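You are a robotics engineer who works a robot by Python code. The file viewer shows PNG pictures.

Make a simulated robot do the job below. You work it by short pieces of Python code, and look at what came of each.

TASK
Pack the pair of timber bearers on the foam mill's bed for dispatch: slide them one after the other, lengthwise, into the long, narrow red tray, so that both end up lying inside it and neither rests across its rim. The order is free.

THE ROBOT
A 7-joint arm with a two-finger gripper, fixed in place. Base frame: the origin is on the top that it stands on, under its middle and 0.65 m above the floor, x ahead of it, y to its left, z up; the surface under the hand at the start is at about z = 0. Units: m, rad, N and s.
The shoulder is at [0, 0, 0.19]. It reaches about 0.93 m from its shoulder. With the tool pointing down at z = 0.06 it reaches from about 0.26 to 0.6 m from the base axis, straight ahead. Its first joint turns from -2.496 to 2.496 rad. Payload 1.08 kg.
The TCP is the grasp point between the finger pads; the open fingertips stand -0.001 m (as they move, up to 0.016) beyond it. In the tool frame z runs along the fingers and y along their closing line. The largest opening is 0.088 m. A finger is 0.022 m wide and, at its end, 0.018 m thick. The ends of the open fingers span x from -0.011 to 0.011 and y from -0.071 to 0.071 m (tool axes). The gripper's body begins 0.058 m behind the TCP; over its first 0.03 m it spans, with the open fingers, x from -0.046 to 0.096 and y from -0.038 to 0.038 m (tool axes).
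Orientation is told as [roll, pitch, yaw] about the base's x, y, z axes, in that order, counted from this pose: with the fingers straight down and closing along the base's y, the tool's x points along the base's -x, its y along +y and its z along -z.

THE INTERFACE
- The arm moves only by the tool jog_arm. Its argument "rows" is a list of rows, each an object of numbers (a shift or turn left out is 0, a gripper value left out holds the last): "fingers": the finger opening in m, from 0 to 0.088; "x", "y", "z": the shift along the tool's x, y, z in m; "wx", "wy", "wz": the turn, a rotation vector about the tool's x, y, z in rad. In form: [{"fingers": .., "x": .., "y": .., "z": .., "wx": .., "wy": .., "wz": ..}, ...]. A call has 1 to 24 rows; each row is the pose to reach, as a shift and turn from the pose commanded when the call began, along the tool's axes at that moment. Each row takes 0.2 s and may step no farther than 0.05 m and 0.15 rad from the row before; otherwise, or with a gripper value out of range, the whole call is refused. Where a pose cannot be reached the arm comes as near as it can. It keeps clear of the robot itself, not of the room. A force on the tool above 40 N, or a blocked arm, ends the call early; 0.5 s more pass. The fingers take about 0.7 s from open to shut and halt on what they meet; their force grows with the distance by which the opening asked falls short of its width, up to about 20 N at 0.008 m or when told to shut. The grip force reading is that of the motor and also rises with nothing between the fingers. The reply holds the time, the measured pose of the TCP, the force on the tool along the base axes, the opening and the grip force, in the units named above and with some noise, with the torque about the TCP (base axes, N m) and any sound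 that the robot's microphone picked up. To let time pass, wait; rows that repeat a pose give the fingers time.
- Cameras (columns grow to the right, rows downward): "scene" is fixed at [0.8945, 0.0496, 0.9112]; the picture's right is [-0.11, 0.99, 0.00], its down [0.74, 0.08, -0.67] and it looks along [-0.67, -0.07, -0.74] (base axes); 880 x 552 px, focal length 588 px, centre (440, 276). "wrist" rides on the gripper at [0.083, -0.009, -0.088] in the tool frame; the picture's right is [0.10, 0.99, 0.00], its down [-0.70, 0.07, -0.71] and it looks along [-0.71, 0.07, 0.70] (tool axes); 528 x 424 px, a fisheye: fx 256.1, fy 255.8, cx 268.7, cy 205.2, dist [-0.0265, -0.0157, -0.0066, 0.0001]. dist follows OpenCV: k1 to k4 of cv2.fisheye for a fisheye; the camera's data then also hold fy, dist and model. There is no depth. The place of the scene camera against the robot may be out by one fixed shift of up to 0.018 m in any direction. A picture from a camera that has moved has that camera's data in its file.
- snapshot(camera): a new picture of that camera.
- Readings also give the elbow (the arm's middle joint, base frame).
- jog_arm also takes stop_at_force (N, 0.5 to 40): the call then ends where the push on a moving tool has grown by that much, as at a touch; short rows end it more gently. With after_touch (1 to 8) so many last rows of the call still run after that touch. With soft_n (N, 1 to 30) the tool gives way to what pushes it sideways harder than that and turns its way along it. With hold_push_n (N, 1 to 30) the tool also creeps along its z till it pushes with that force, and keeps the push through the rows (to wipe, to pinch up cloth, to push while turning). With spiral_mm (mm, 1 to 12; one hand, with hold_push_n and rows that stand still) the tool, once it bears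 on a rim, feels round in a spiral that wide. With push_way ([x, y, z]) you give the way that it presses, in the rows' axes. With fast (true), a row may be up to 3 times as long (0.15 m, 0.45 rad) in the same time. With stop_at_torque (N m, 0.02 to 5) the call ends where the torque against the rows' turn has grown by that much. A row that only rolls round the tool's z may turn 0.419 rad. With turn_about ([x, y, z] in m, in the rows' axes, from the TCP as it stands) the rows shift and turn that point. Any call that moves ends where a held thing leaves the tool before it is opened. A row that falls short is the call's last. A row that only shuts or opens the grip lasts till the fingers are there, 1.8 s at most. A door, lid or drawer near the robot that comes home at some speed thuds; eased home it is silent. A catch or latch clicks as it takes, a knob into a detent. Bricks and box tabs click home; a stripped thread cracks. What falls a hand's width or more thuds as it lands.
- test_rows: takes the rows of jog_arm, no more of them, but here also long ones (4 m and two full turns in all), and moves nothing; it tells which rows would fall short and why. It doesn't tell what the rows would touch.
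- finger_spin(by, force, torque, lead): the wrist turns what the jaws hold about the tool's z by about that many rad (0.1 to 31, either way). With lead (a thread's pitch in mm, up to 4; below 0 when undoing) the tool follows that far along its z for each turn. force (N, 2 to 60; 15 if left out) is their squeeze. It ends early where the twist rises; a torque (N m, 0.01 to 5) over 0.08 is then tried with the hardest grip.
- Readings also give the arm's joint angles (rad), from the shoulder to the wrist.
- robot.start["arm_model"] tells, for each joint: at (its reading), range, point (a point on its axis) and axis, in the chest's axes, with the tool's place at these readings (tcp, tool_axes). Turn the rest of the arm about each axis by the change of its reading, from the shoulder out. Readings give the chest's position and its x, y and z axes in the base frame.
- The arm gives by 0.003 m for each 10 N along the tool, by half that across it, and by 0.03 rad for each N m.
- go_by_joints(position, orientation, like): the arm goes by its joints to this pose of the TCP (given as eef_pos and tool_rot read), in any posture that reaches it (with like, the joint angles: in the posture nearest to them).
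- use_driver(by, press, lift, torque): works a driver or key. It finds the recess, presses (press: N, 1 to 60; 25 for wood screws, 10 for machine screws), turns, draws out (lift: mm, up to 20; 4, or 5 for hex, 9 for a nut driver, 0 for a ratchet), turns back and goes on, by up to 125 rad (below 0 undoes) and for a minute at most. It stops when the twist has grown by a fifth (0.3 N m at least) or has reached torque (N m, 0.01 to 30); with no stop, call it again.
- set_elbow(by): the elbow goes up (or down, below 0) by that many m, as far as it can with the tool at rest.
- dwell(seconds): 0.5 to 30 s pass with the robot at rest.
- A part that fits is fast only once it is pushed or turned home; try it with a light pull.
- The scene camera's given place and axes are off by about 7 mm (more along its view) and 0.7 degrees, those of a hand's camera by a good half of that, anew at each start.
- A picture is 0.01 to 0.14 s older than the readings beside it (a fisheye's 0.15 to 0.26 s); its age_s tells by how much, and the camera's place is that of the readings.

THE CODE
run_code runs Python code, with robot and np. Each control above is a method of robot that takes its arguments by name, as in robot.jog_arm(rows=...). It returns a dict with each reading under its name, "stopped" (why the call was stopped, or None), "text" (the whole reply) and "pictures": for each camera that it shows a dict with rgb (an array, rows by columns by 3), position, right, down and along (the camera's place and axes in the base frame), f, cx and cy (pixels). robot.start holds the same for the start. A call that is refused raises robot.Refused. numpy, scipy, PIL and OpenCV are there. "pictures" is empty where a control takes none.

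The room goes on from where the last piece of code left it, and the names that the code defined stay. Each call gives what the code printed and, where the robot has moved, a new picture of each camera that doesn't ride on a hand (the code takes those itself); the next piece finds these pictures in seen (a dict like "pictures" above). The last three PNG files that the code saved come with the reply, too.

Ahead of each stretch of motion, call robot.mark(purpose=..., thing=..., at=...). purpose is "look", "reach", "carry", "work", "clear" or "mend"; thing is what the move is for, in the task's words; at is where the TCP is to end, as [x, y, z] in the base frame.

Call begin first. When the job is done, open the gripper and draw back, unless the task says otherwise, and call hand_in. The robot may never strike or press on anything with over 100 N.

Request:
begin()

```text
The code runs in /workdir/runs/start0.
time_s: 0.0
eef_pos: [0.4423, -0.271, 0.2456]
tool_rot: [-0.001, -0.001, -0.001]
wrist_force: [0.3, 0.0, -0.2]
ft_torque: [-0.02, 0.02, -0.03]
gripper_width: 0.0881
grip_force: 0.0
joint angles: [0.531, 0.297, 0.014, 0.211, -0.017, 0.468, -0.55]
elbow: [0.2896, -0.1737, 0.5242]
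chest position: [-0.0003, 0.0001, 0.2743]
chest axes: [[1.0, 0.0002, 0.0], [-0.0002, 1.0, 0.0], [0.0, 0.0, 1.0]]
at 0 s; pictures: scene
```

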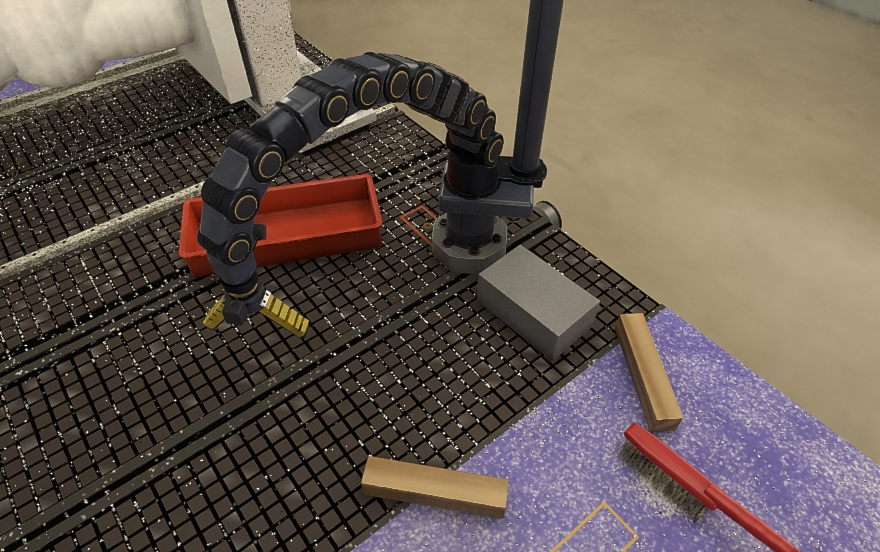

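```python
import json
from PIL import Image
for k,v in robot.start.items():
    if k!='pictures': print(k, v)
for n,p in robot.start['pictures'].items():
    print(n,{k:v for k,v in p.items() if k!='rgb'})
s=robot.snapshot(camera='scene'); w=robot.snapshot(camera='wrist')
print(s.keys()); print(w['text'])
S0=s['pictures']['scene']; W0=w['pictures']['wrist']
print({k:v for k,v in W0.items() if k!='rgb'})
Image.fromarray(S0['rgb']).resize((1760,1104),Image.LANCZOS).save('s0.png')
Image.fromarray(W0['rgb']).resize((1056,848),Image.LANCZOS).save('w0.png')
```

```text
stopped None
text time_s: 0.0
eef_pos: [0.4423, -0.271, 0.2456]
tool_rot: [-0.001, -0.001, -0.001]
wrist_force: [0.3, 0.0, -0.2]
ft_torque: [-0.02, 0.02, -0.03]
gripper_width: 0.0881
grip_force: 0.0
joint angles: [0.531, 0.297, 0.014, 0.211, -0.017, 0.468, -0.55]
elbow: [0.2896, -0.1737, 0.5242]
chest position: [-0.0003, 0.0001, 0.2743]
chest axes: [[1.0, 0.0002, 0.0], [-0.0002, 1.0, 0.0], [0.0, 0.0, 1.0]]
time_s 0.0
eef_pos [0.4423, -0.271, 0.2456]
tool_rot [-0.001, -0.001, -0.001]
wrist_force [0.3, 0.0, -0.2]
ft_torque [-0.02, 0.02, -0.03]
gripper_width 0.0881
grip_force 0.0
joint angles [0.531, 0.297, 0.014, 0.211, -0.017, 0.468, -0.55]
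elbow [0.2896, -0.1737, 0.5242]
chest position [-0.0003, 0.0001, 0.2743]
chest axes [[1.0, 0.0002, 0.0], [-0.0002, 1.0, 0.0], [0.0, 0.0, 1.0]]
arm_model {'at': [0.53128, 0.2974, 0.01361, 0.21101, -0.01728, 0.46845, -0.54995], 'range': [[-2.46091, 2.46091], [-0.41888, 0.64577], [-0.62832, 0.62832], [-0.29671, 0.64577], [-2.86234, 2.86234], [-0.68068, 0.68068], [-3.00197, 3.00197]], 'point': [[0.0, 0.0, -0.085], [0.0413, -0.0242, 0.1001], [0.1161, -0.0691, 0.1704], [0.289, -0.1773, 0.2476], [0.3362, -0.2061, 0.2384], [0.4414, -0.2706, 0.1463], [0.4414, -0.2706, 0.0863]], 'axis': [[0.0, 0.0, -1.0], [1.5198, 2.5865, 0.0], [1.0822, -0.6359, -1.557], [2.0988, 3.4045, 0.0683], [0.8411, -0.5152, -0.1646], [1.567, 2.5582, -0.0001], [0.0, 0.0, -1.0]], 'slides': [False, False, False, False, False, False, False], 'tcp': [0.4414, -0.2706, -0.0286], 'tool_axes': [[-1.0, -0.0003, 0.0], [-0.0003, 1.0, 0.0], [0.0, 0.0, -1.0]]}
scene {'position': array([0.8945, 0.0496, 0.9112]), 'right': array([-0.1081,  0.9941,  0.    ]), 'down': array([ 0.738 ,  0.0803, -0.67  ]), 'along': array([-0.6661, -0.0724, -0.7423]), 'f': 587.9, 'cx': 440.0, 'cy': 276.0, 'age_s': 0.095}
wrist {'position': array([ 0.3589, -0.279 ,  0.3343]), 'right': array([-0.1029,  0.9947, -0.    ]), 'down': array([0.7011, 0.0725, 0.7093]), 'along': array([ 0.7055,  0.073 , -0.7049]), 'f': 256.1, 'cx': 268.7, 'cy': 205.2, 'fy': 255.8, 'dist': array([-0.0265, -0.0157, -0.0066,  0.0001]), 'model': 'fisheye', 'age_s': 0.207}
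dict_keys(['stopped', 'text', 'taken', 'pictures'])
taken
{'position': array([ 0.3589, -0.279 ,  0.3343]), 'right': array([-0.1029,  0.9947, -0.    ]), 'down': array([0.7011, 0.0725, 0.7093]), 'along': array([ 0.7055,  0.073 , -0.7049]), 'f': 256.1, 'cx': 268.7, 'cy': 205.2, 'fy': 255.8, 'dist': array([-0.0265, -0.0157, -0.0066,  0.0001]), 'model': 'fisheye', 'age_s': 0.207}
at 0 s; pictures: s0.png, w0.png
```

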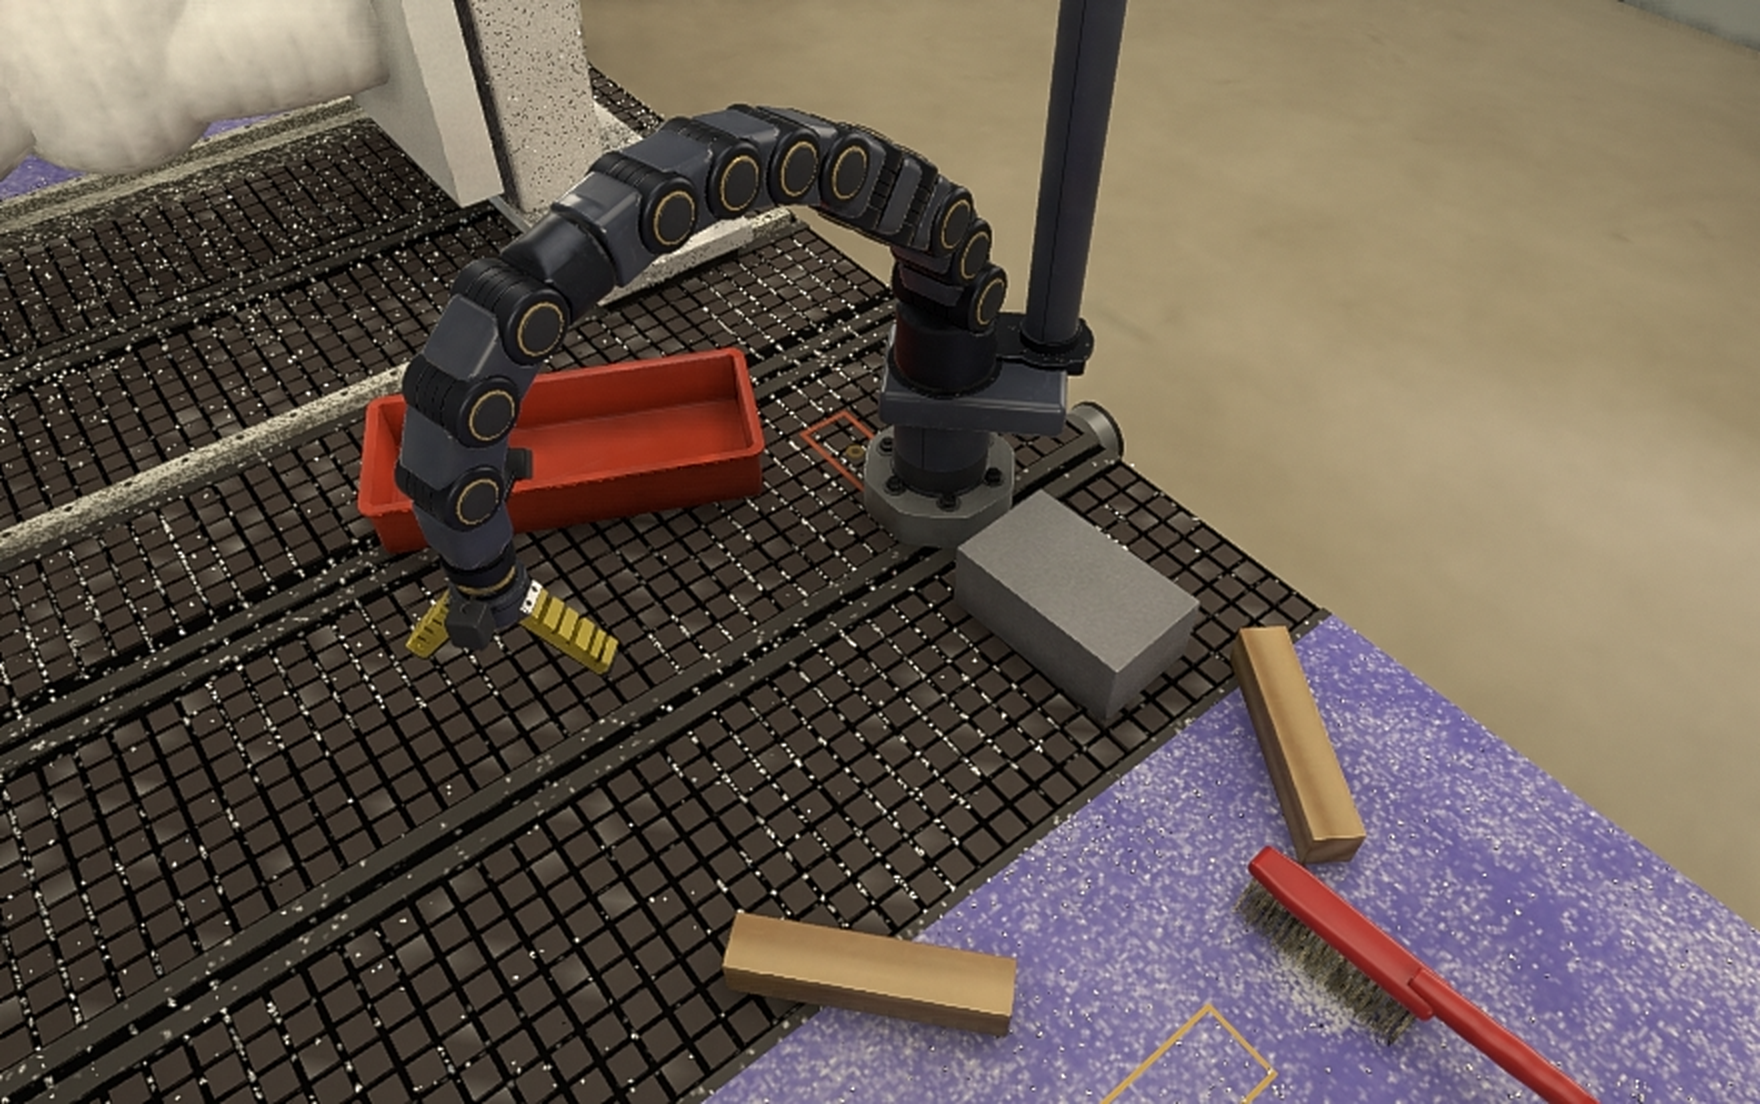

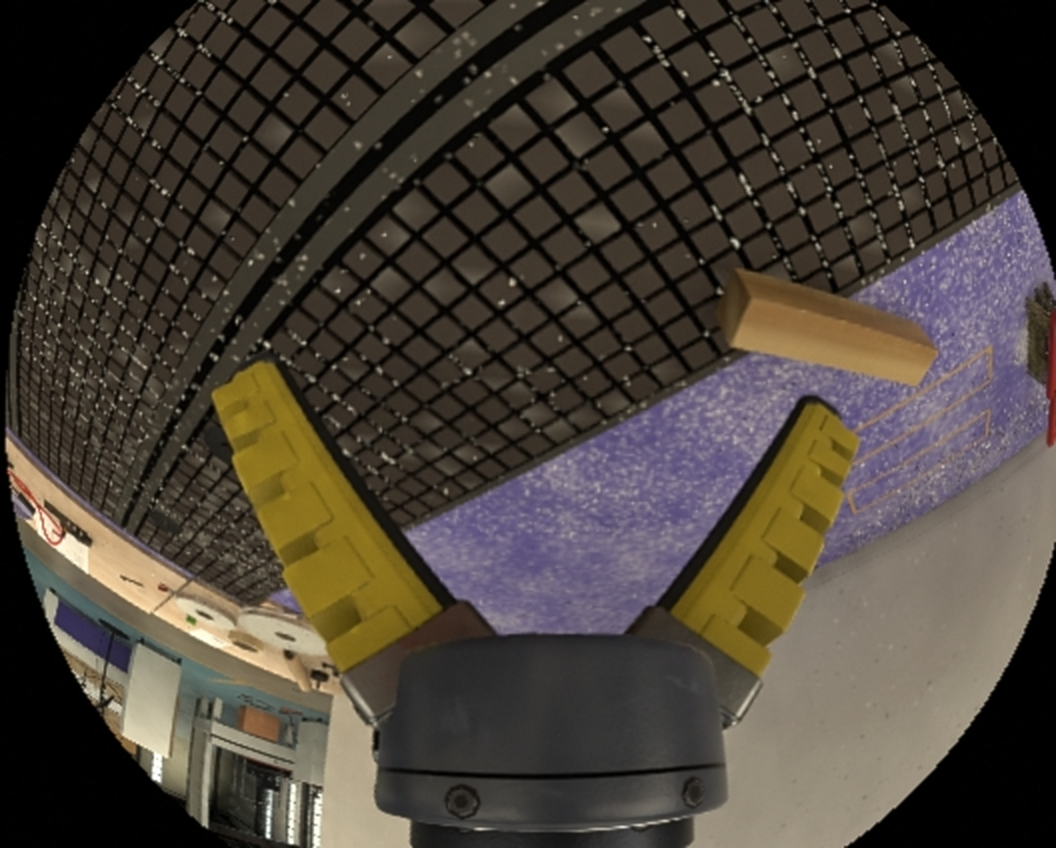

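```python
from PIL import ImageDraw
def avg(cam,n=6):
    ps=[robot.snapshot(camera=cam)['pictures'][cam] for _ in range(n)]
    p=dict(ps[-1]); p['rgb']=np.mean([q['rgb'].astype(float) for q in ps],0).round().astype(np.uint8); return p
S0=avg('scene'); W0=avg('wrist')
def crop(p,box,k,name,pts=None,lines=None,grid=True,gamma=1):
    a=p['rgb']
    if gamma!=1: a=(255*(a/255.)**gamma).astype(np.uint8)
    im=Image.fromarray(a).crop(box).resize(((box[2]-box[0])*k,(box[3]-box[1])*k),Image.BICUBIC)
    d=ImageDraw.Draw(im)
    T=lambda u,v:((u+.5-box[0])*k,(v+.5-box[1])*k)
    if grid:
        for u in range((box[0]//10+1)*10,box[2],10):
            x,_=T(u,0); d.line([(x,0),(x,8)],fill='cyan'); d.text((x-8,10),str(u),fill='cyan')
        for v in range((box[1]//10+1)*10,box[3],10):
            _,y=T(0,v); d.line([(0,y),(8,y)],fill='cyan'); d.text((10,y-5),str(v),fill='cyan')
    for q in (pts or []):
        x,y=T(*q); d.ellipse([x-2,y-2,x+2,y+2],outline='lime')
    for a_,b_ in (lines or []):
        d.line([T(*a_),T(*b_)],fill='lime')
    im.save(name)
crop(S0,(170,160,400,290),7,'c1.png',gamma=.7)
crop(S0,(350,440,520,530),9,'c2.png',gamma=.8)
crop(S0,(595,300,715,450),8,'c3.png',gamma=.8)
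```

```text
at 0 s; pictures: c1.png, c2.png, c3.png
```

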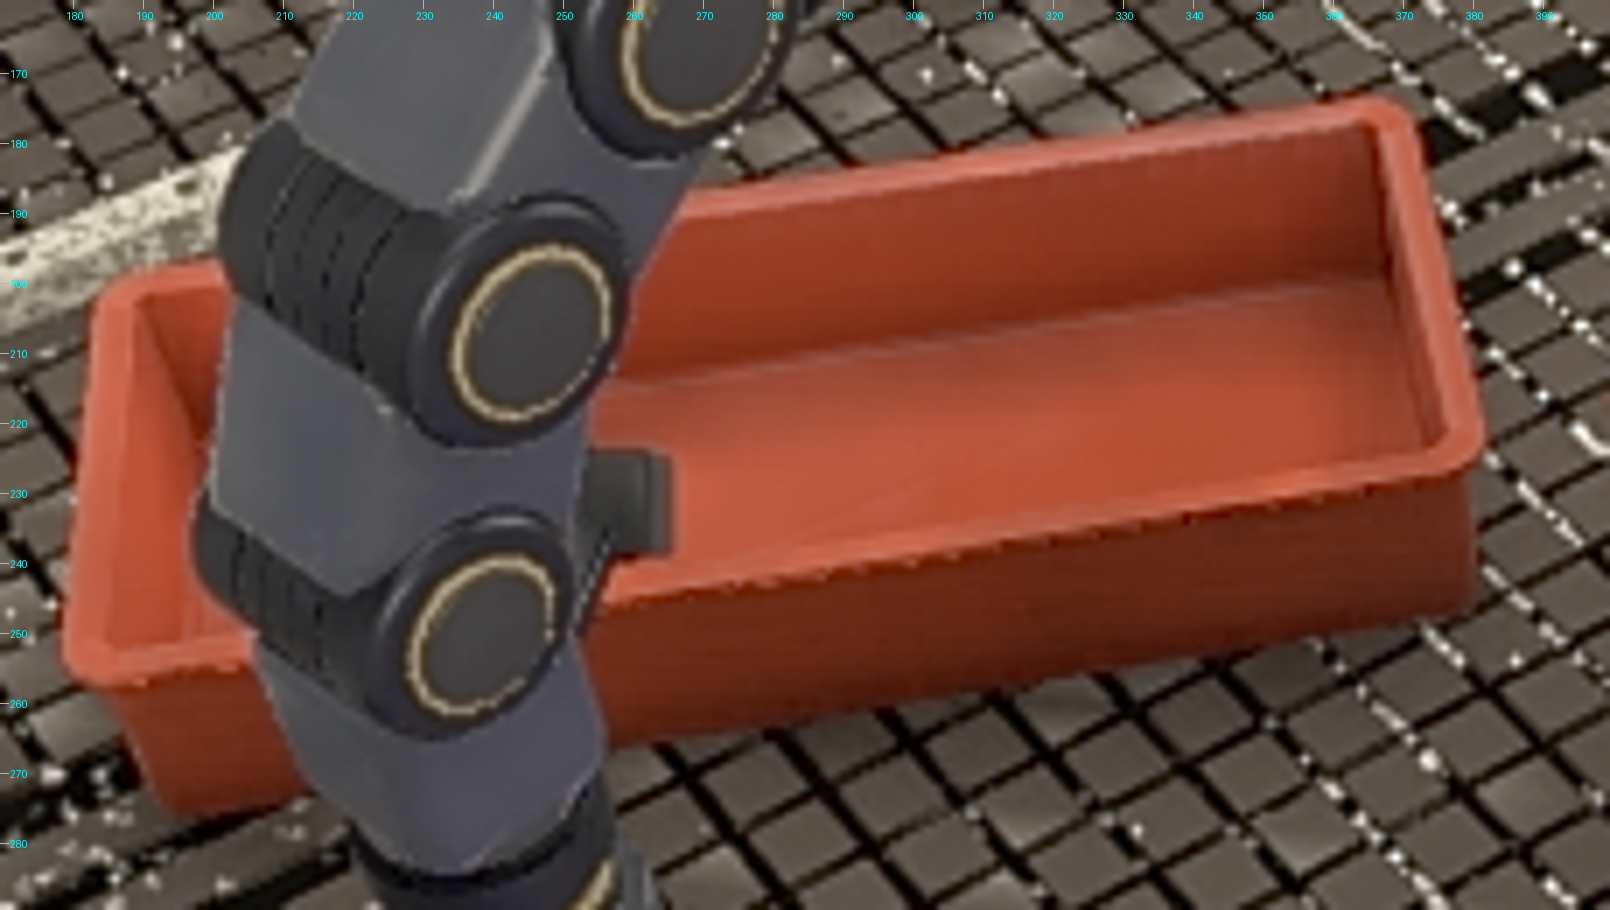

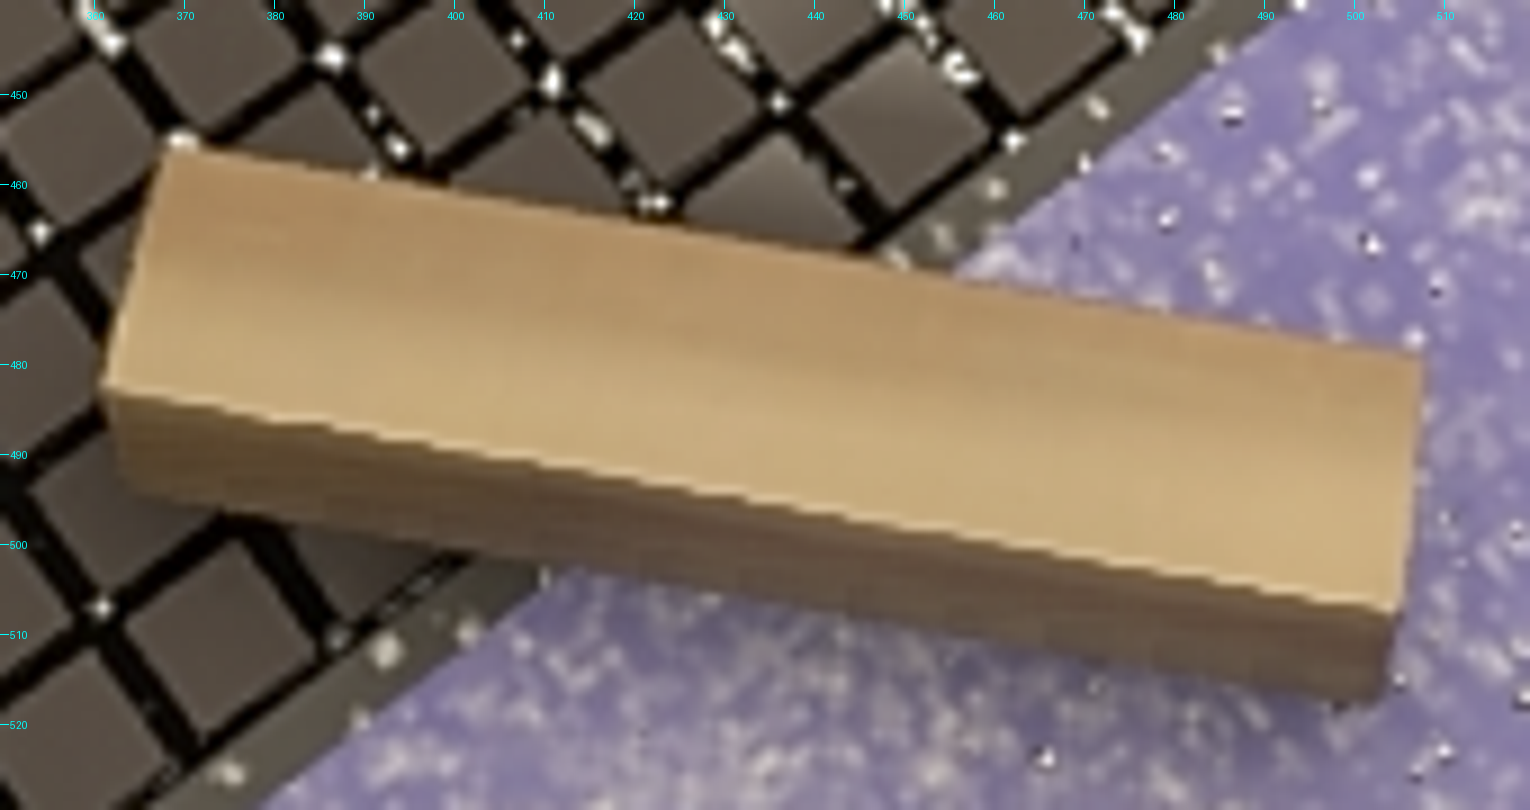

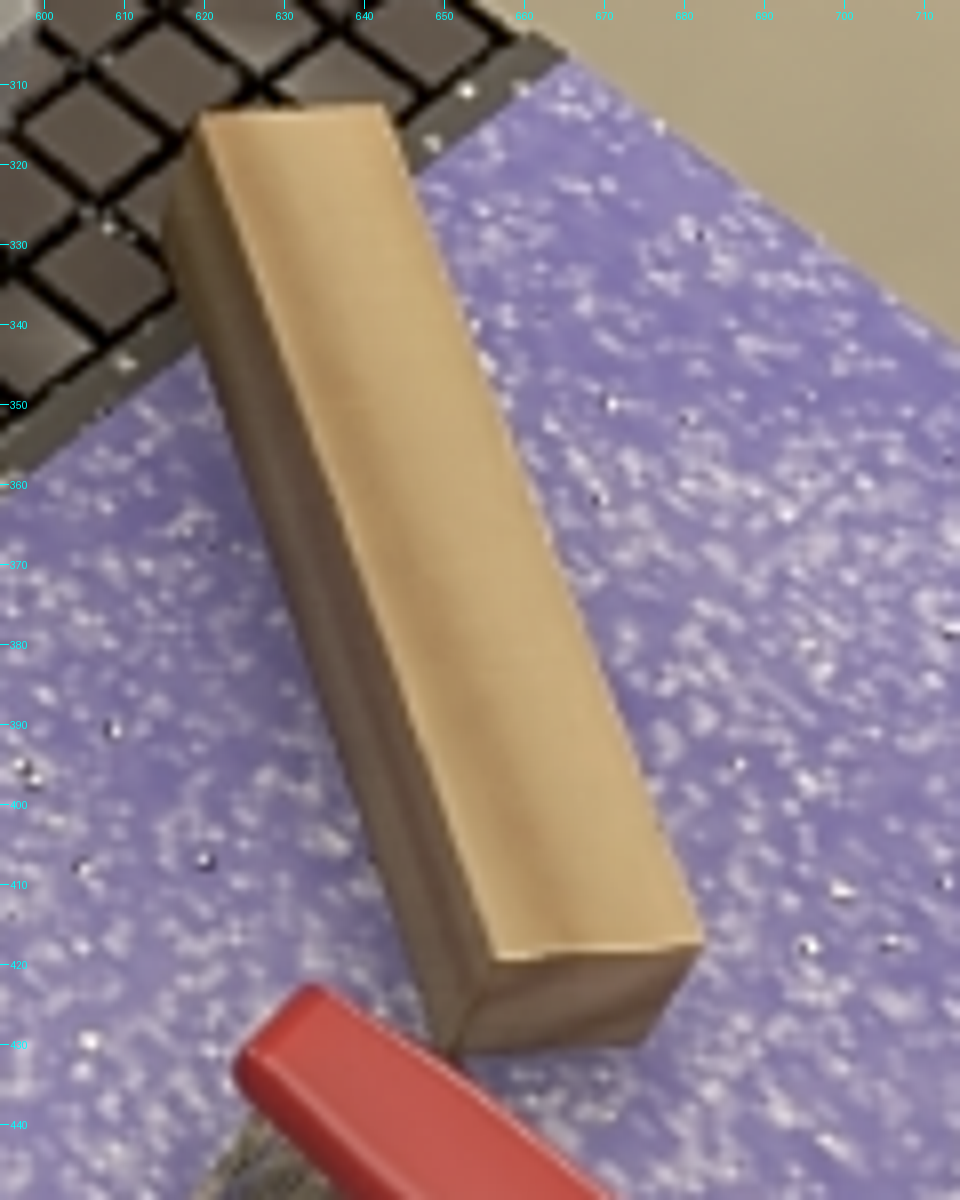

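```python
import cv2
from scipy.optimize import least_squares
from scipy.spatial.transform import Rotation as Rot
def proj(p,X):
    X=np.atleast_2d(X).astype(float)-p['position']
    c=np.stack([X@p['right'],X@p['down'],X@p['along']],1)
    if p.get('model')=='fisheye':
        r=np.hypot(c[:,0],c[:,1]); th=np.arctan2(r,c[:,2]); k=p['dist']
        td=th*(1+k[0]*th**2+k[1]*th**4+k[2]*th**6+k[3]*th**8)
        return np.stack([p['cx']+p['f']*td*c[:,0]/r,p['cy']+p['fy']*td*c[:,1]/r],1)
    return np.stack([p['cx']+p['f']*c[:,0]/c[:,2],p['cy']+p['f']*c[:,1]/c[:,2]],1)
def ray(p,u,v):
    if p.get('model')=='fisheye':
        x=(u-p['cx'])/p['f']; y=(v-p['cy'])/p['fy']; td=np.hypot(x,y); k=p['dist']; th=td
        for _ in range(30): th=td/(1+k[0]*th**2+k[1]*th**4+k[2]*th**6+k[3]*th**8)
        c=np.array([np.sin(th)*x/td,np.sin(th)*y/td,np.cos(th)])
    else: c=np.array([(u-p['cx'])/p['f'],(v-p['cy'])/p['f'],1])
    d=c[0]*p['right']+c[1]*p['down']+c[2]*p['along']; return d/np.linalg.norm(d)
def hit(p,u,v,z):
    d=ray(p,u,v); return p['position']+d*(z-p['position'][2])/d[2]
def cp(box,k,x,y): return (box[0]+x/k-.5,box[1]+y/k-.5)
def boxpt(q,s,z0=0):
    x,y,a,L,W,H=q[:6]; u=np.array([np.cos(a),np.sin(a),0]); v=np.array([-np.sin(a),np.cos(a),0])
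    return np.array([x,y,z0])+u*s[0]*L/2+v*s[1]*W/2+np.array([0,0,H*s[2]])
def fit(p,obs,q0):
    r=least_squares(lambda q:np.concatenate([proj(p,boxpt(q,s))[0]-o for s,o in obs]),q0)
    print(r.x.round(4),np.degrees(r.x[2]).round(1),np.abs(r.fun).max().round(2)); return r.x
b=(350,440); # u ~ +y, v ~ -x
obsA=[((-1,1,1),cp(b,9,166,146)),((1,1,1),cp(b,9,1426,354)),((1,-1,1),cp(b,9,1400,613)),((-1,-1,1),cp(b,9,102,387)),((-1,-1,0),cp(b,9,128,490)),((1,-1,0),cp(b,9,1382,709))]
A=fit(S0,obsA,[.5,0,1.5,.2,.04,.04])
b=(595,300) # u ~ +x, v ~ +y
obsB=[((-1,-1,1),cp(b,8,199,113)),((-1,1,1),cp(b,8,385,103)),((1,1,1),cp(b,8,706,944)),((1,-1,1),cp(b,8,495,960)),((1,1,0),cp(b,8,645,1045)),((-1,-1,0),cp(b,8,160,226))]
B=fit(S0,obsB,[.2,.3,0.2,.2,.04,.04])
b=(170,160)
for z in (.06,.07,.08):
    P=[hit(S0,*cp(b,7,*q),z) for q in [(135,296),(1374,118),(1445,440),(104,648)]]
    print(z,np.round(P,3).tolist(),[np.linalg.norm(P[i]-P[(i+1)%4]).round(3) for i in range(4)])
print([hit(S0,*cp(b,7,*q),0).round(3) for q in [(165,820),(1472,610)]], hit(S0,*cp(b,7,1385,272),0.004),hit(S0,*cp(b,7,620,385),0.004))
print('block',[hit(S0,*q,0).round(3) for q in [(553,361),(478,298),(595,318)]], [hit(S0,*q,0.06).round(3) for q in [(557,336),(478,274),(599,301),(521,245)]])
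print('brush',hit(S0,630,428,.05),hit(S0,620,455,0))
print('tcp',proj(S0,[[.4423,-.271+.055,.2456],[.4423,-.271-.055,.2456],[0,0,0]]))
crop(W0,(340,115,490,215),9,'c1.png',pts=[proj(W0,boxpt(A,(i,j,k)))[0] for i in(-1,1) for j in(-1,1) for k in (0,1)],gamma=.8)
crop(S0,(190,260,330,350),9,'c2.png',pts=proj(S0,[[.4423+i*.011,-.271+j,.2456] for i in(-1,1) for j in(-.071,-.044,.044,.071)]),gamma=.7)
```

```text
[0.5316 0.0019 1.5074 0.2184 0.0436 0.0434] 86.4 0.2
[0.2784 0.3519 0.1779 0.2197 0.0442 0.0432] 10.2 0.19
0.06 [[-0.028, -0.607, 0.06], [-0.158, -0.237, 0.06], [-0.007, -0.185, 0.06], [0.122, -0.555, 0.06]] [np.float64(0.392), np.float64(0.159), np.float64(0.392), np.float64(0.159)]
0.07 [[-0.017, -0.599, 0.07], [-0.146, -0.233, 0.07], [0.003, -0.183, 0.07], [0.131, -0.548, 0.07]] [np.float64(0.388), np.float64(0.157), np.float64(0.387), np.float64(0.157)]
0.08 [[-0.007, -0.592, 0.08], [-0.133, -0.23, 0.08], [0.014, -0.18, 0.08], [0.14, -0.541, 0.08]] [np.float64(0.383), np.float64(0.156), np.float64(0.382), np.float64(0.155)]
[array([ 0.134, -0.551,  0.   ]), array([ 0.005, -0.18 ,  0.   ])] [-0.14645251 -0.23601234  0.004     ] [-0.06349568 -0.47461457  0.004     ]
block [array([0.265, 0.191, 0.   ]), array([0.128, 0.043, 0.   ]), array([ 0.154,  0.275, -0.   ])] [array([0.252, 0.19 , 0.06 ]), array([0.117, 0.04 , 0.06 ]), array([0.161, 0.27 , 0.06 ]), array([0.028, 0.122, 0.06 ])]
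brush [0.41454835 0.3032386  0.05      ] [0.43760263 0.29650704 0.        ]
tcp [[284.70905056 341.61027157]
 [208.04966387 334.66122763]
 [461.83683243 251.29150606]]
Traceback (most recent call last):
  File "code3", line 43, in <module>
    crop(S0,(190,260,330,350),9,'c2.png',pts=proj(S0,[[.4423+i*.011,-.271+j,.2456] for i in(-1,1) for j in(-.071,-.044,.044,.071)]),gamma=.7)
    ~~~~^^^^^^^^^^^^^^^^^^^^^^^^^^^^^^^^^^^^^^^^^^^^^^^^^^^^^^^^^^^^^^^^^^^^^^^^^^^^^^^^^^^^^^^^^^^^^^^^^^^^^^^^^^^^^^^^^^^^^^^^^^^^^^^^^^^^^
  File "code2", line 17, in crop
    for q in (pts or []):
              ^^^^^^^^^
ValueError: The truth value of an array with more than one element is ambiguous. Use a.any() or a.all()
at 0 s; pictures: c1.png
```

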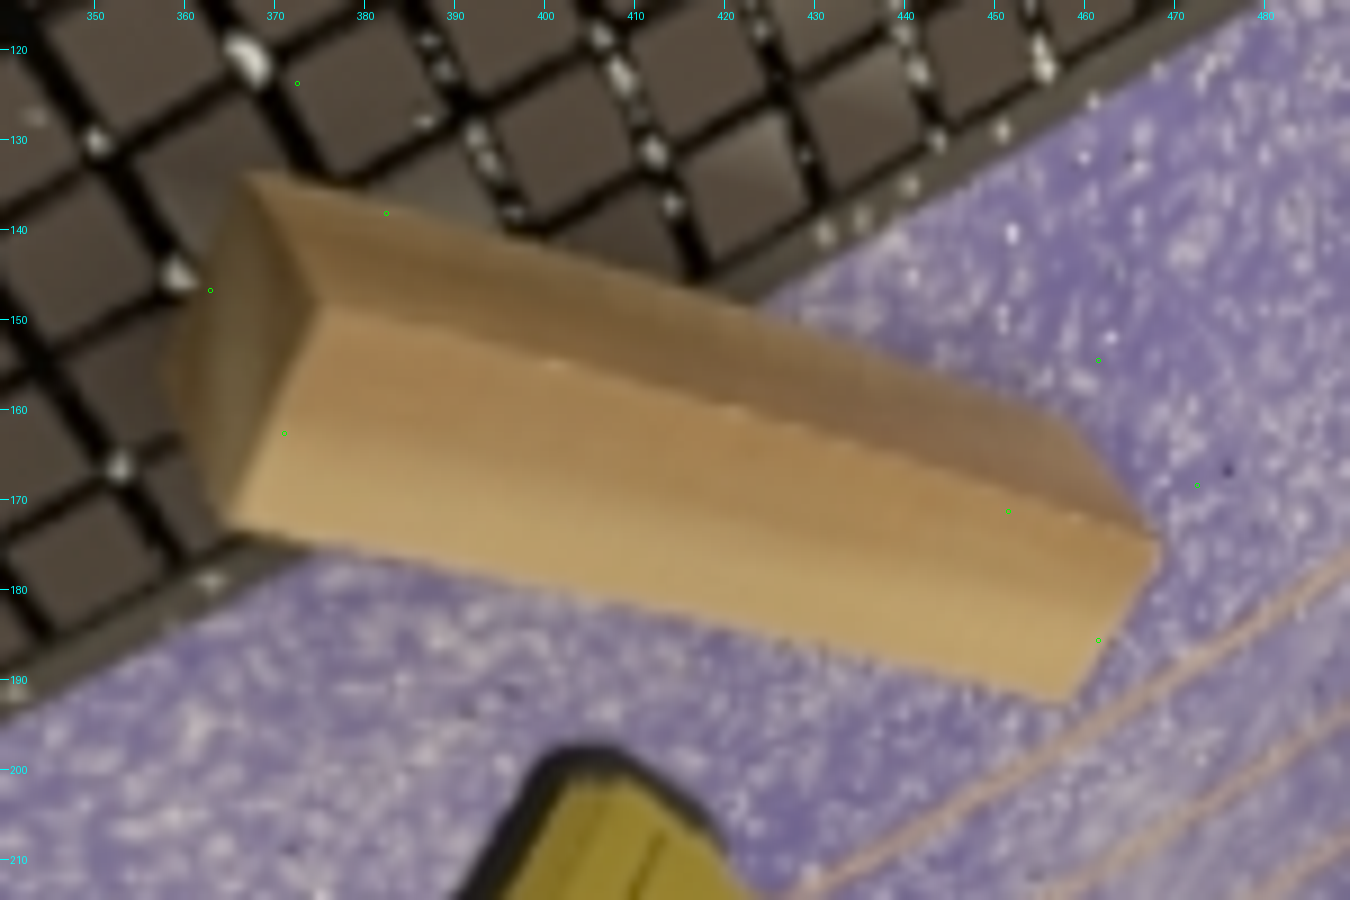

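```python
b=(340,115)
obsAw=[((-1,1,0),cp(b,9,243,168)),((-1,1,1),cp(b,9,322,303)),((-1,-1,1),cp(b,9,223,527)),((1,-1,1),cp(b,9,1066,708)),((1,1,1),cp(b,9,1166,546)),((1,1,0),cp(b,9,1062,418))]
Aw=fit(W0,obsAw,A)
crop(S0,(190,260,330,350),9,'c2.png',pts=list(proj(S0,[[.4423+i*.011,-.271+j,.2456] for i in(-1,1) for j in(-.071,-.044,.044,.071)])),gamma=.7)
th=np.linspace(0,2*np.pi,24)
crop(S0,(410,170,560,290),8,'c3.png',pts=list(proj(S0,[[.075*np.cos(t),.075*np.sin(t),0] for t in th]+[[0,0,z] for z in (0,.05,.1,.15,.19)])),gamma=.6)
crop(W0,(80,160,460,400),4,'c1.png',pts=list(proj(W0,[[.4423+i*.011,-.271+j,.2456] for i in(-1,1) for j in(-.071,-.044,.044,.071)])),gamma=.8)
```

```text
[ 5.4940e-01 -9.0000e-04  1.5163e+00  2.2300e-01  4.5400e-02  4.4500e-02] 86.9 0.56
at 0 s; pictures: c2.png, c3.png, c1.png
```

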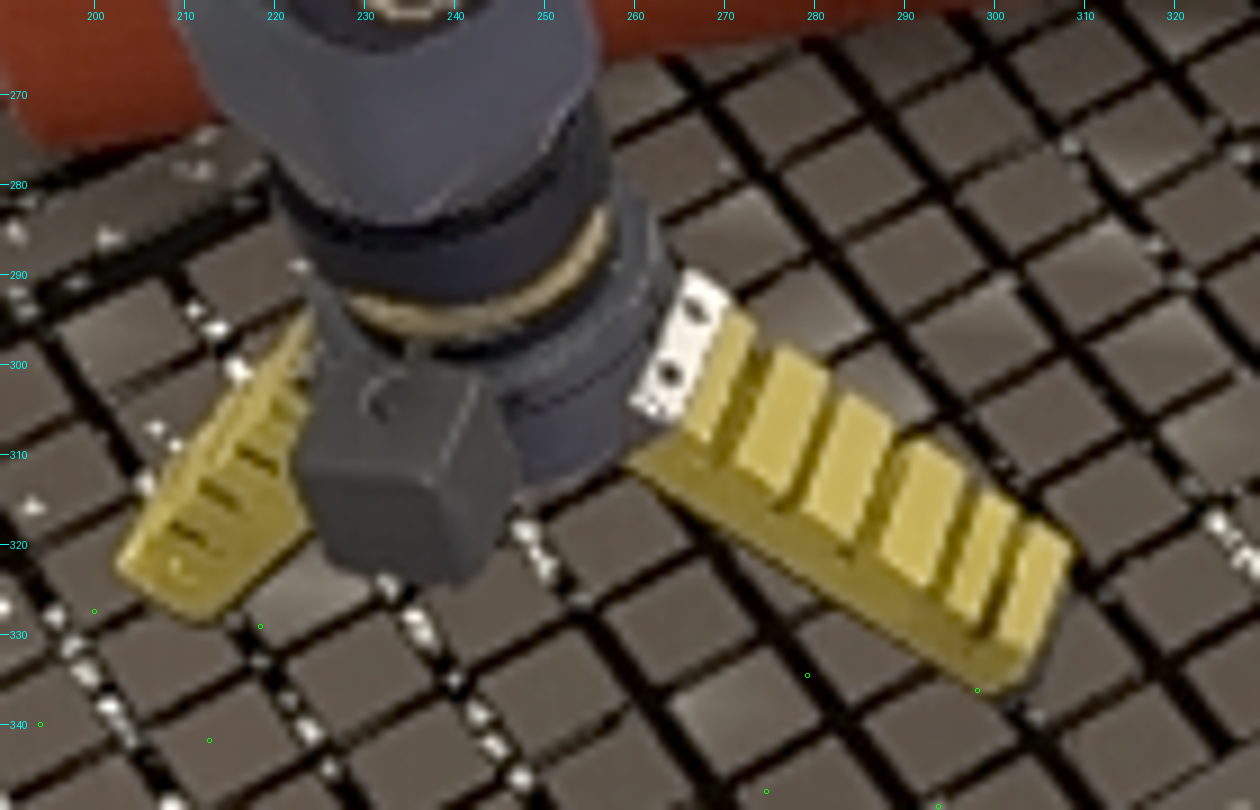

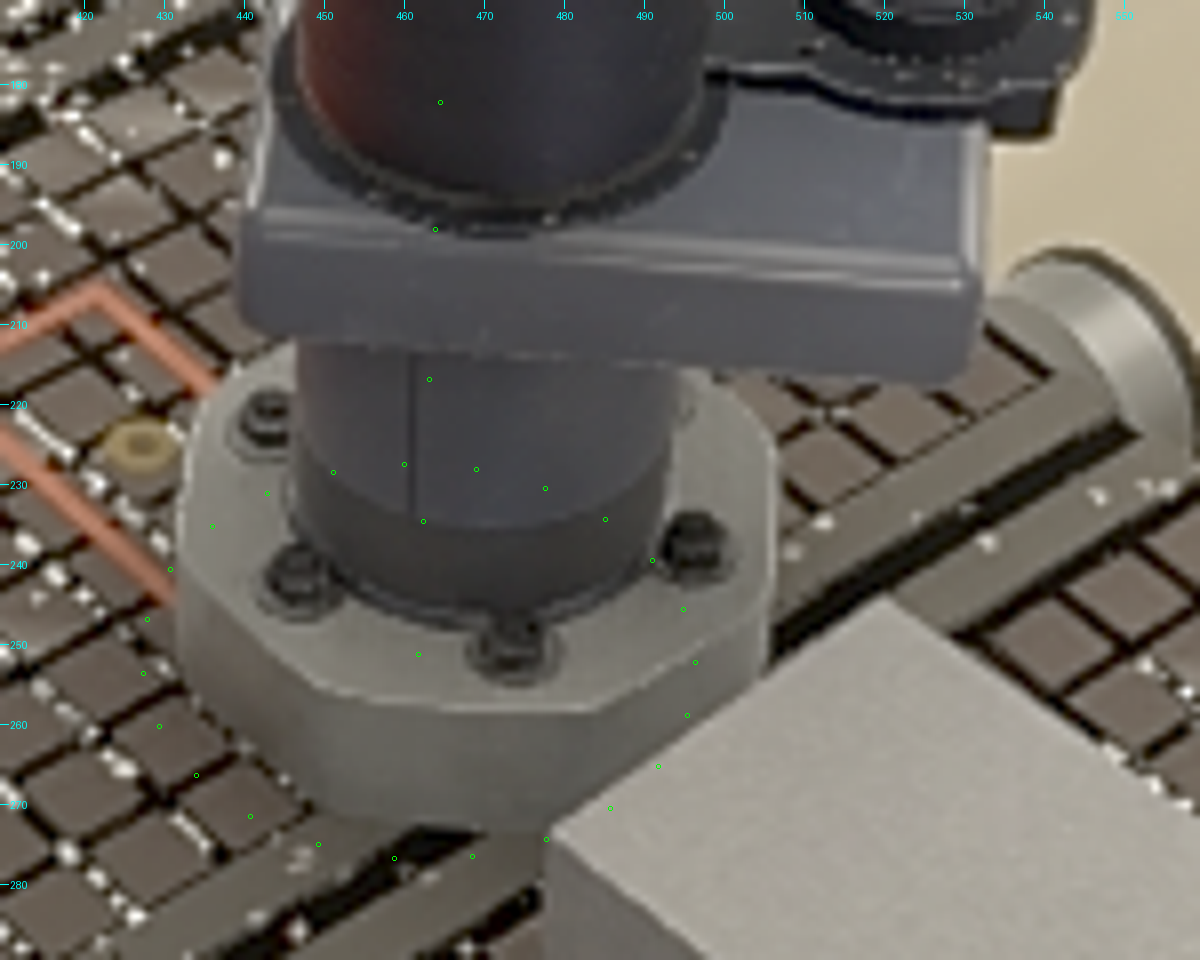

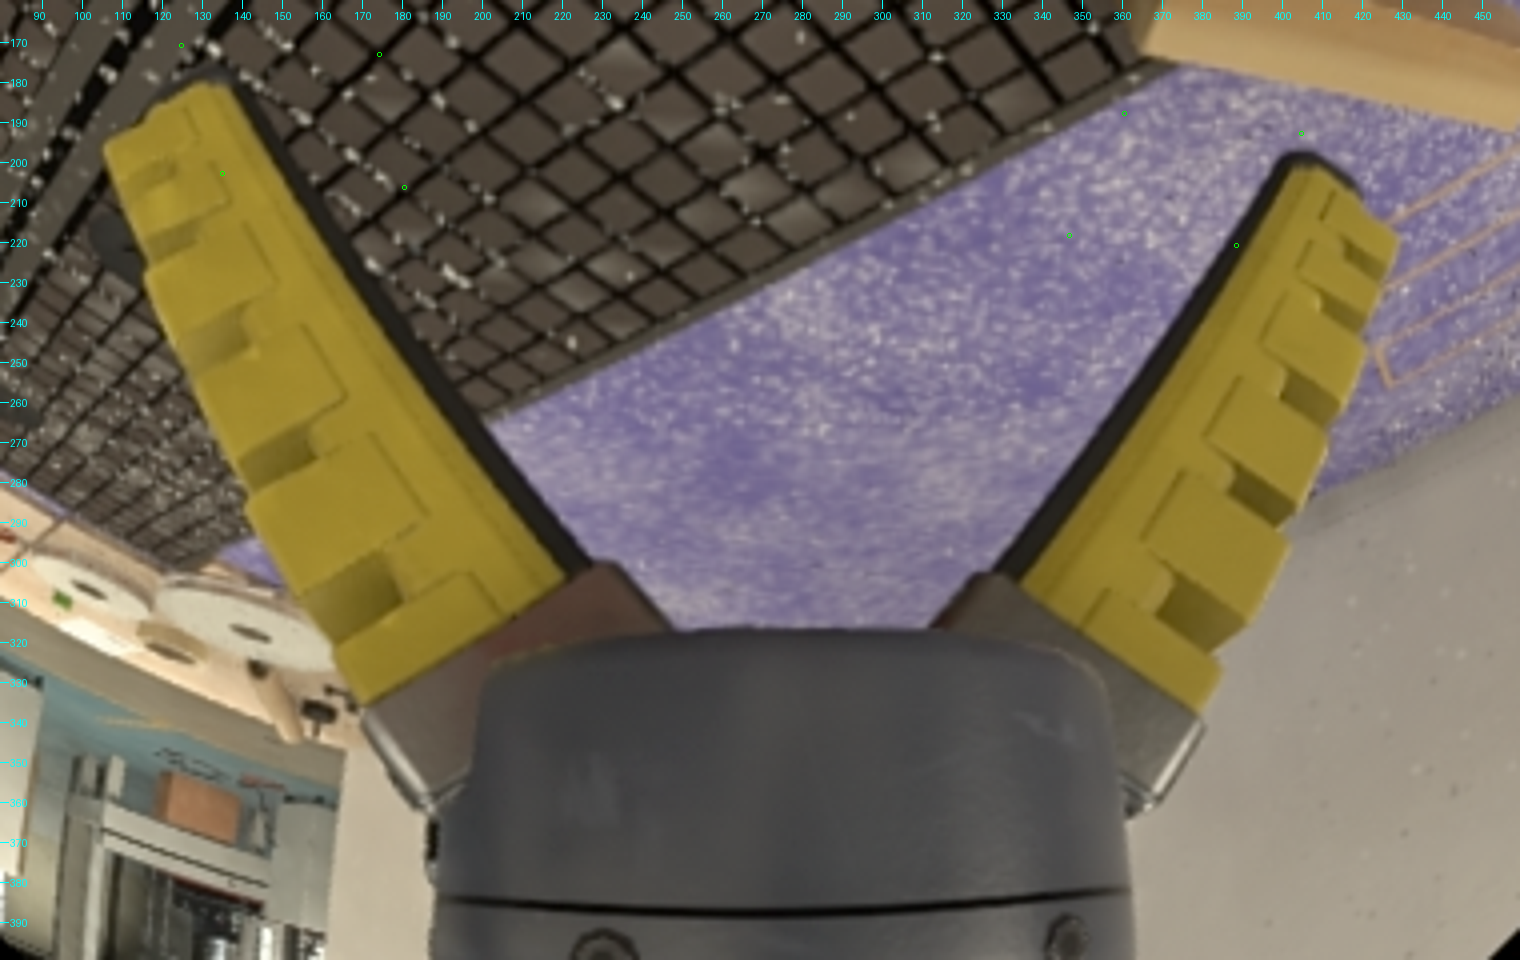

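```python
R0=np.diag([-1.,1,-1])
def Rt(yaw,pitch=0,roll=0): return Rot.from_euler('xyz',[roll,pitch,yaw]).as_matrix()@R0
def meas(r): return np.array(r['eef_pos']),Rot.from_euler('xyz',r['tool_rot']).as_matrix()@R0
cmd=[np.array([.4423,-.271,.2456]),Rt(0)]
def mkrows(poses,base=None):
    p0,Rb=base or cmd; rows=[]
    for q in poses:
        d=Rb.T@(np.array(q[0])-p0); w=Rot.from_matrix(Rb.T@q[1]).as_rotvec()
        r=dict(x=d[0],y=d[1],z=d[2],wx=w[0],wy=w[1],wz=w[2])
        if len(q)>2 and q[2] is not None: r['fingers']=q[2]
        rows.append({k:float(v) for k,v in r.items()})
    return rows
def steps(poses):
    pr=[cmd]+list(poses)
    return max(np.linalg.norm(np.array(a[0])-b[0]) for a,b in zip(pr,pr[1:])),max(Rot.from_matrix(a[1].T@b[1]).magnitude() for a,b in zip(pr,pr[1:]))
def run(poses,**kw):
    global cmd,last
    r=robot.jog_arm(rows=mkrows(poses),**kw); last=r
    cmd=list(meas(r)) if r['stopped'] else [np.array(poses[-1][0],float),poses[-1][1]]
    print(r['text']); return r
def ease(n,a=.3):
    t=np.linspace(0,1,1001); v=np.minimum(1,np.minimum(t,1-t)/a); s=np.cumsum(v); s/=s[-1]
    return np.interp(np.arange(1,n+1)/n,t,s)
D=np.radians
for nm,p,y in [('Apre',[.549,-.005,.11],-93.4),('A',[.549,-.005,.025],-93.4),('Aup',[.53,-.03,.17],-93.4),('far',[.06,-.47,.03],-70.7),('farup',[.06,-.47,.2],-70.7),('near',[-.02,-.335,.03],-70.7),('nearup',[-.02,-.335,.2],-70.7),('B',[.295,.34,.025],10.2),('Bup',[.295,.34,.2],10.2)]:
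    print(nm,robot.test_rows(rows=mkrows([(p,Rt(D(y)))]))['text'])
print([hit(S0,*q,0).round(2) for q in [(330,140),(250,105),(400,112),(0,275),(200,190)]])
```

```text
Apre every row is in reach
A every row is in reach
Aup every row is in reach
far every row is in reach
farup every row is in reach
near every row is in reach
nearup every row is in reach
B every row is in reach
Bup every row is in reach
[array([-0.37, -0.38,  0.  ]), array([-0.51, -0.64,  0.  ]), array([-0.52, -0.22,  0.  ]), array([ 0.17, -0.95,  0.  ]), array([-0.14, -0.64,  0.  ])]
at 0 s; pictures: scene
```

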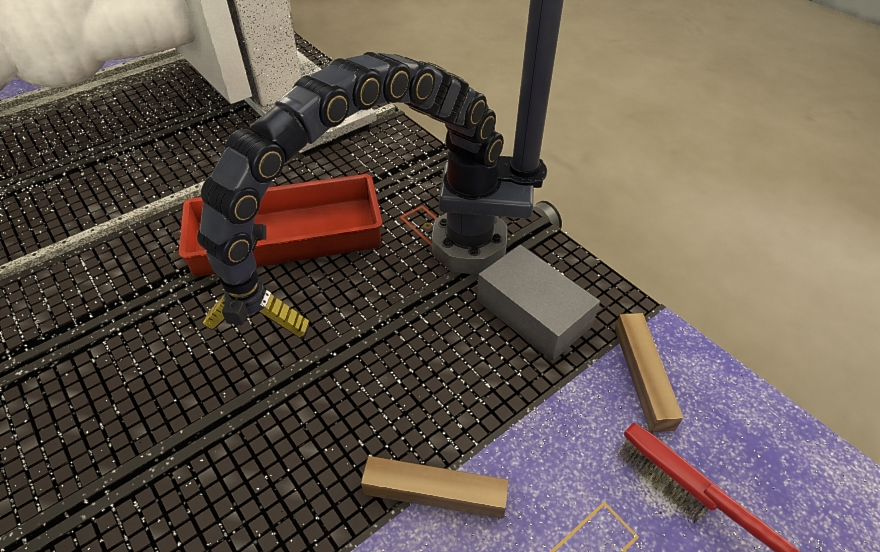

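```python
def bez(P,s):
    P=[np.array(p,float) for p in P]
    while len(P)>1: P=[a*(1-s)+b*s for a,b in zip(P,P[1:])]
    return P[0]
tgt=[.547,-.005,.105]
poses=[(bez([cmd[0],[.53,-.05,.215],tgt],s),Rt(D(-93.3)*s),.088) for s in ease(16,.25)]
print(steps(poses))
robot.mark(purpose='reach',thing='first timber bearer',at=[.547,-.005,.025])
run(poses)
S1=avg('scene'); W1=avg('wrist')
corn=lambda q:[boxpt(q,(i,j,k)) for i in(-1,1) for j in(-1,1) for k in (0,1)]
crop(W1,(0,0,528,424),3,'c1.png',pts=list(proj(W1,corn(Aw))),gamma=.8,grid=False)
crop(S1,(170,160,400,290),7,'c2.png',gamma=.7)
crop(S1,(340,400,530,552),8,'c3.png',gamma=.7)
```

```text
(np.float64(0.033944698058774765), 0.13569934934255928)
time_s: 3.7
eef_pos: [0.5448, -0.0049, 0.1062]
tool_rot: [0.0, -0.005, -1.629]
wrist_force: [0.0, -0.5, -0.4]
ft_torque: [-0.01, -0.01, -0.01]
gripper_width: 0.0881
grip_force: 0.0
joint angles: [0.199, 0.407, -0.143, 0.185, 0.101, 0.389, 1.662]
elbow: [0.3836, -0.0098, 0.4151]
joints allow a turn about the tool's z of: [1.396, -4.887]
chest position: [-0.0003, 0.0001, 0.2743]
chest axes: [[1.0, 0.0, 0.0], [0.0, 1.0, 0.0], [0.0, 0.0, 1.0]]
at 4 s; pictures: scene, c1.png, c2.png, c3.png
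```

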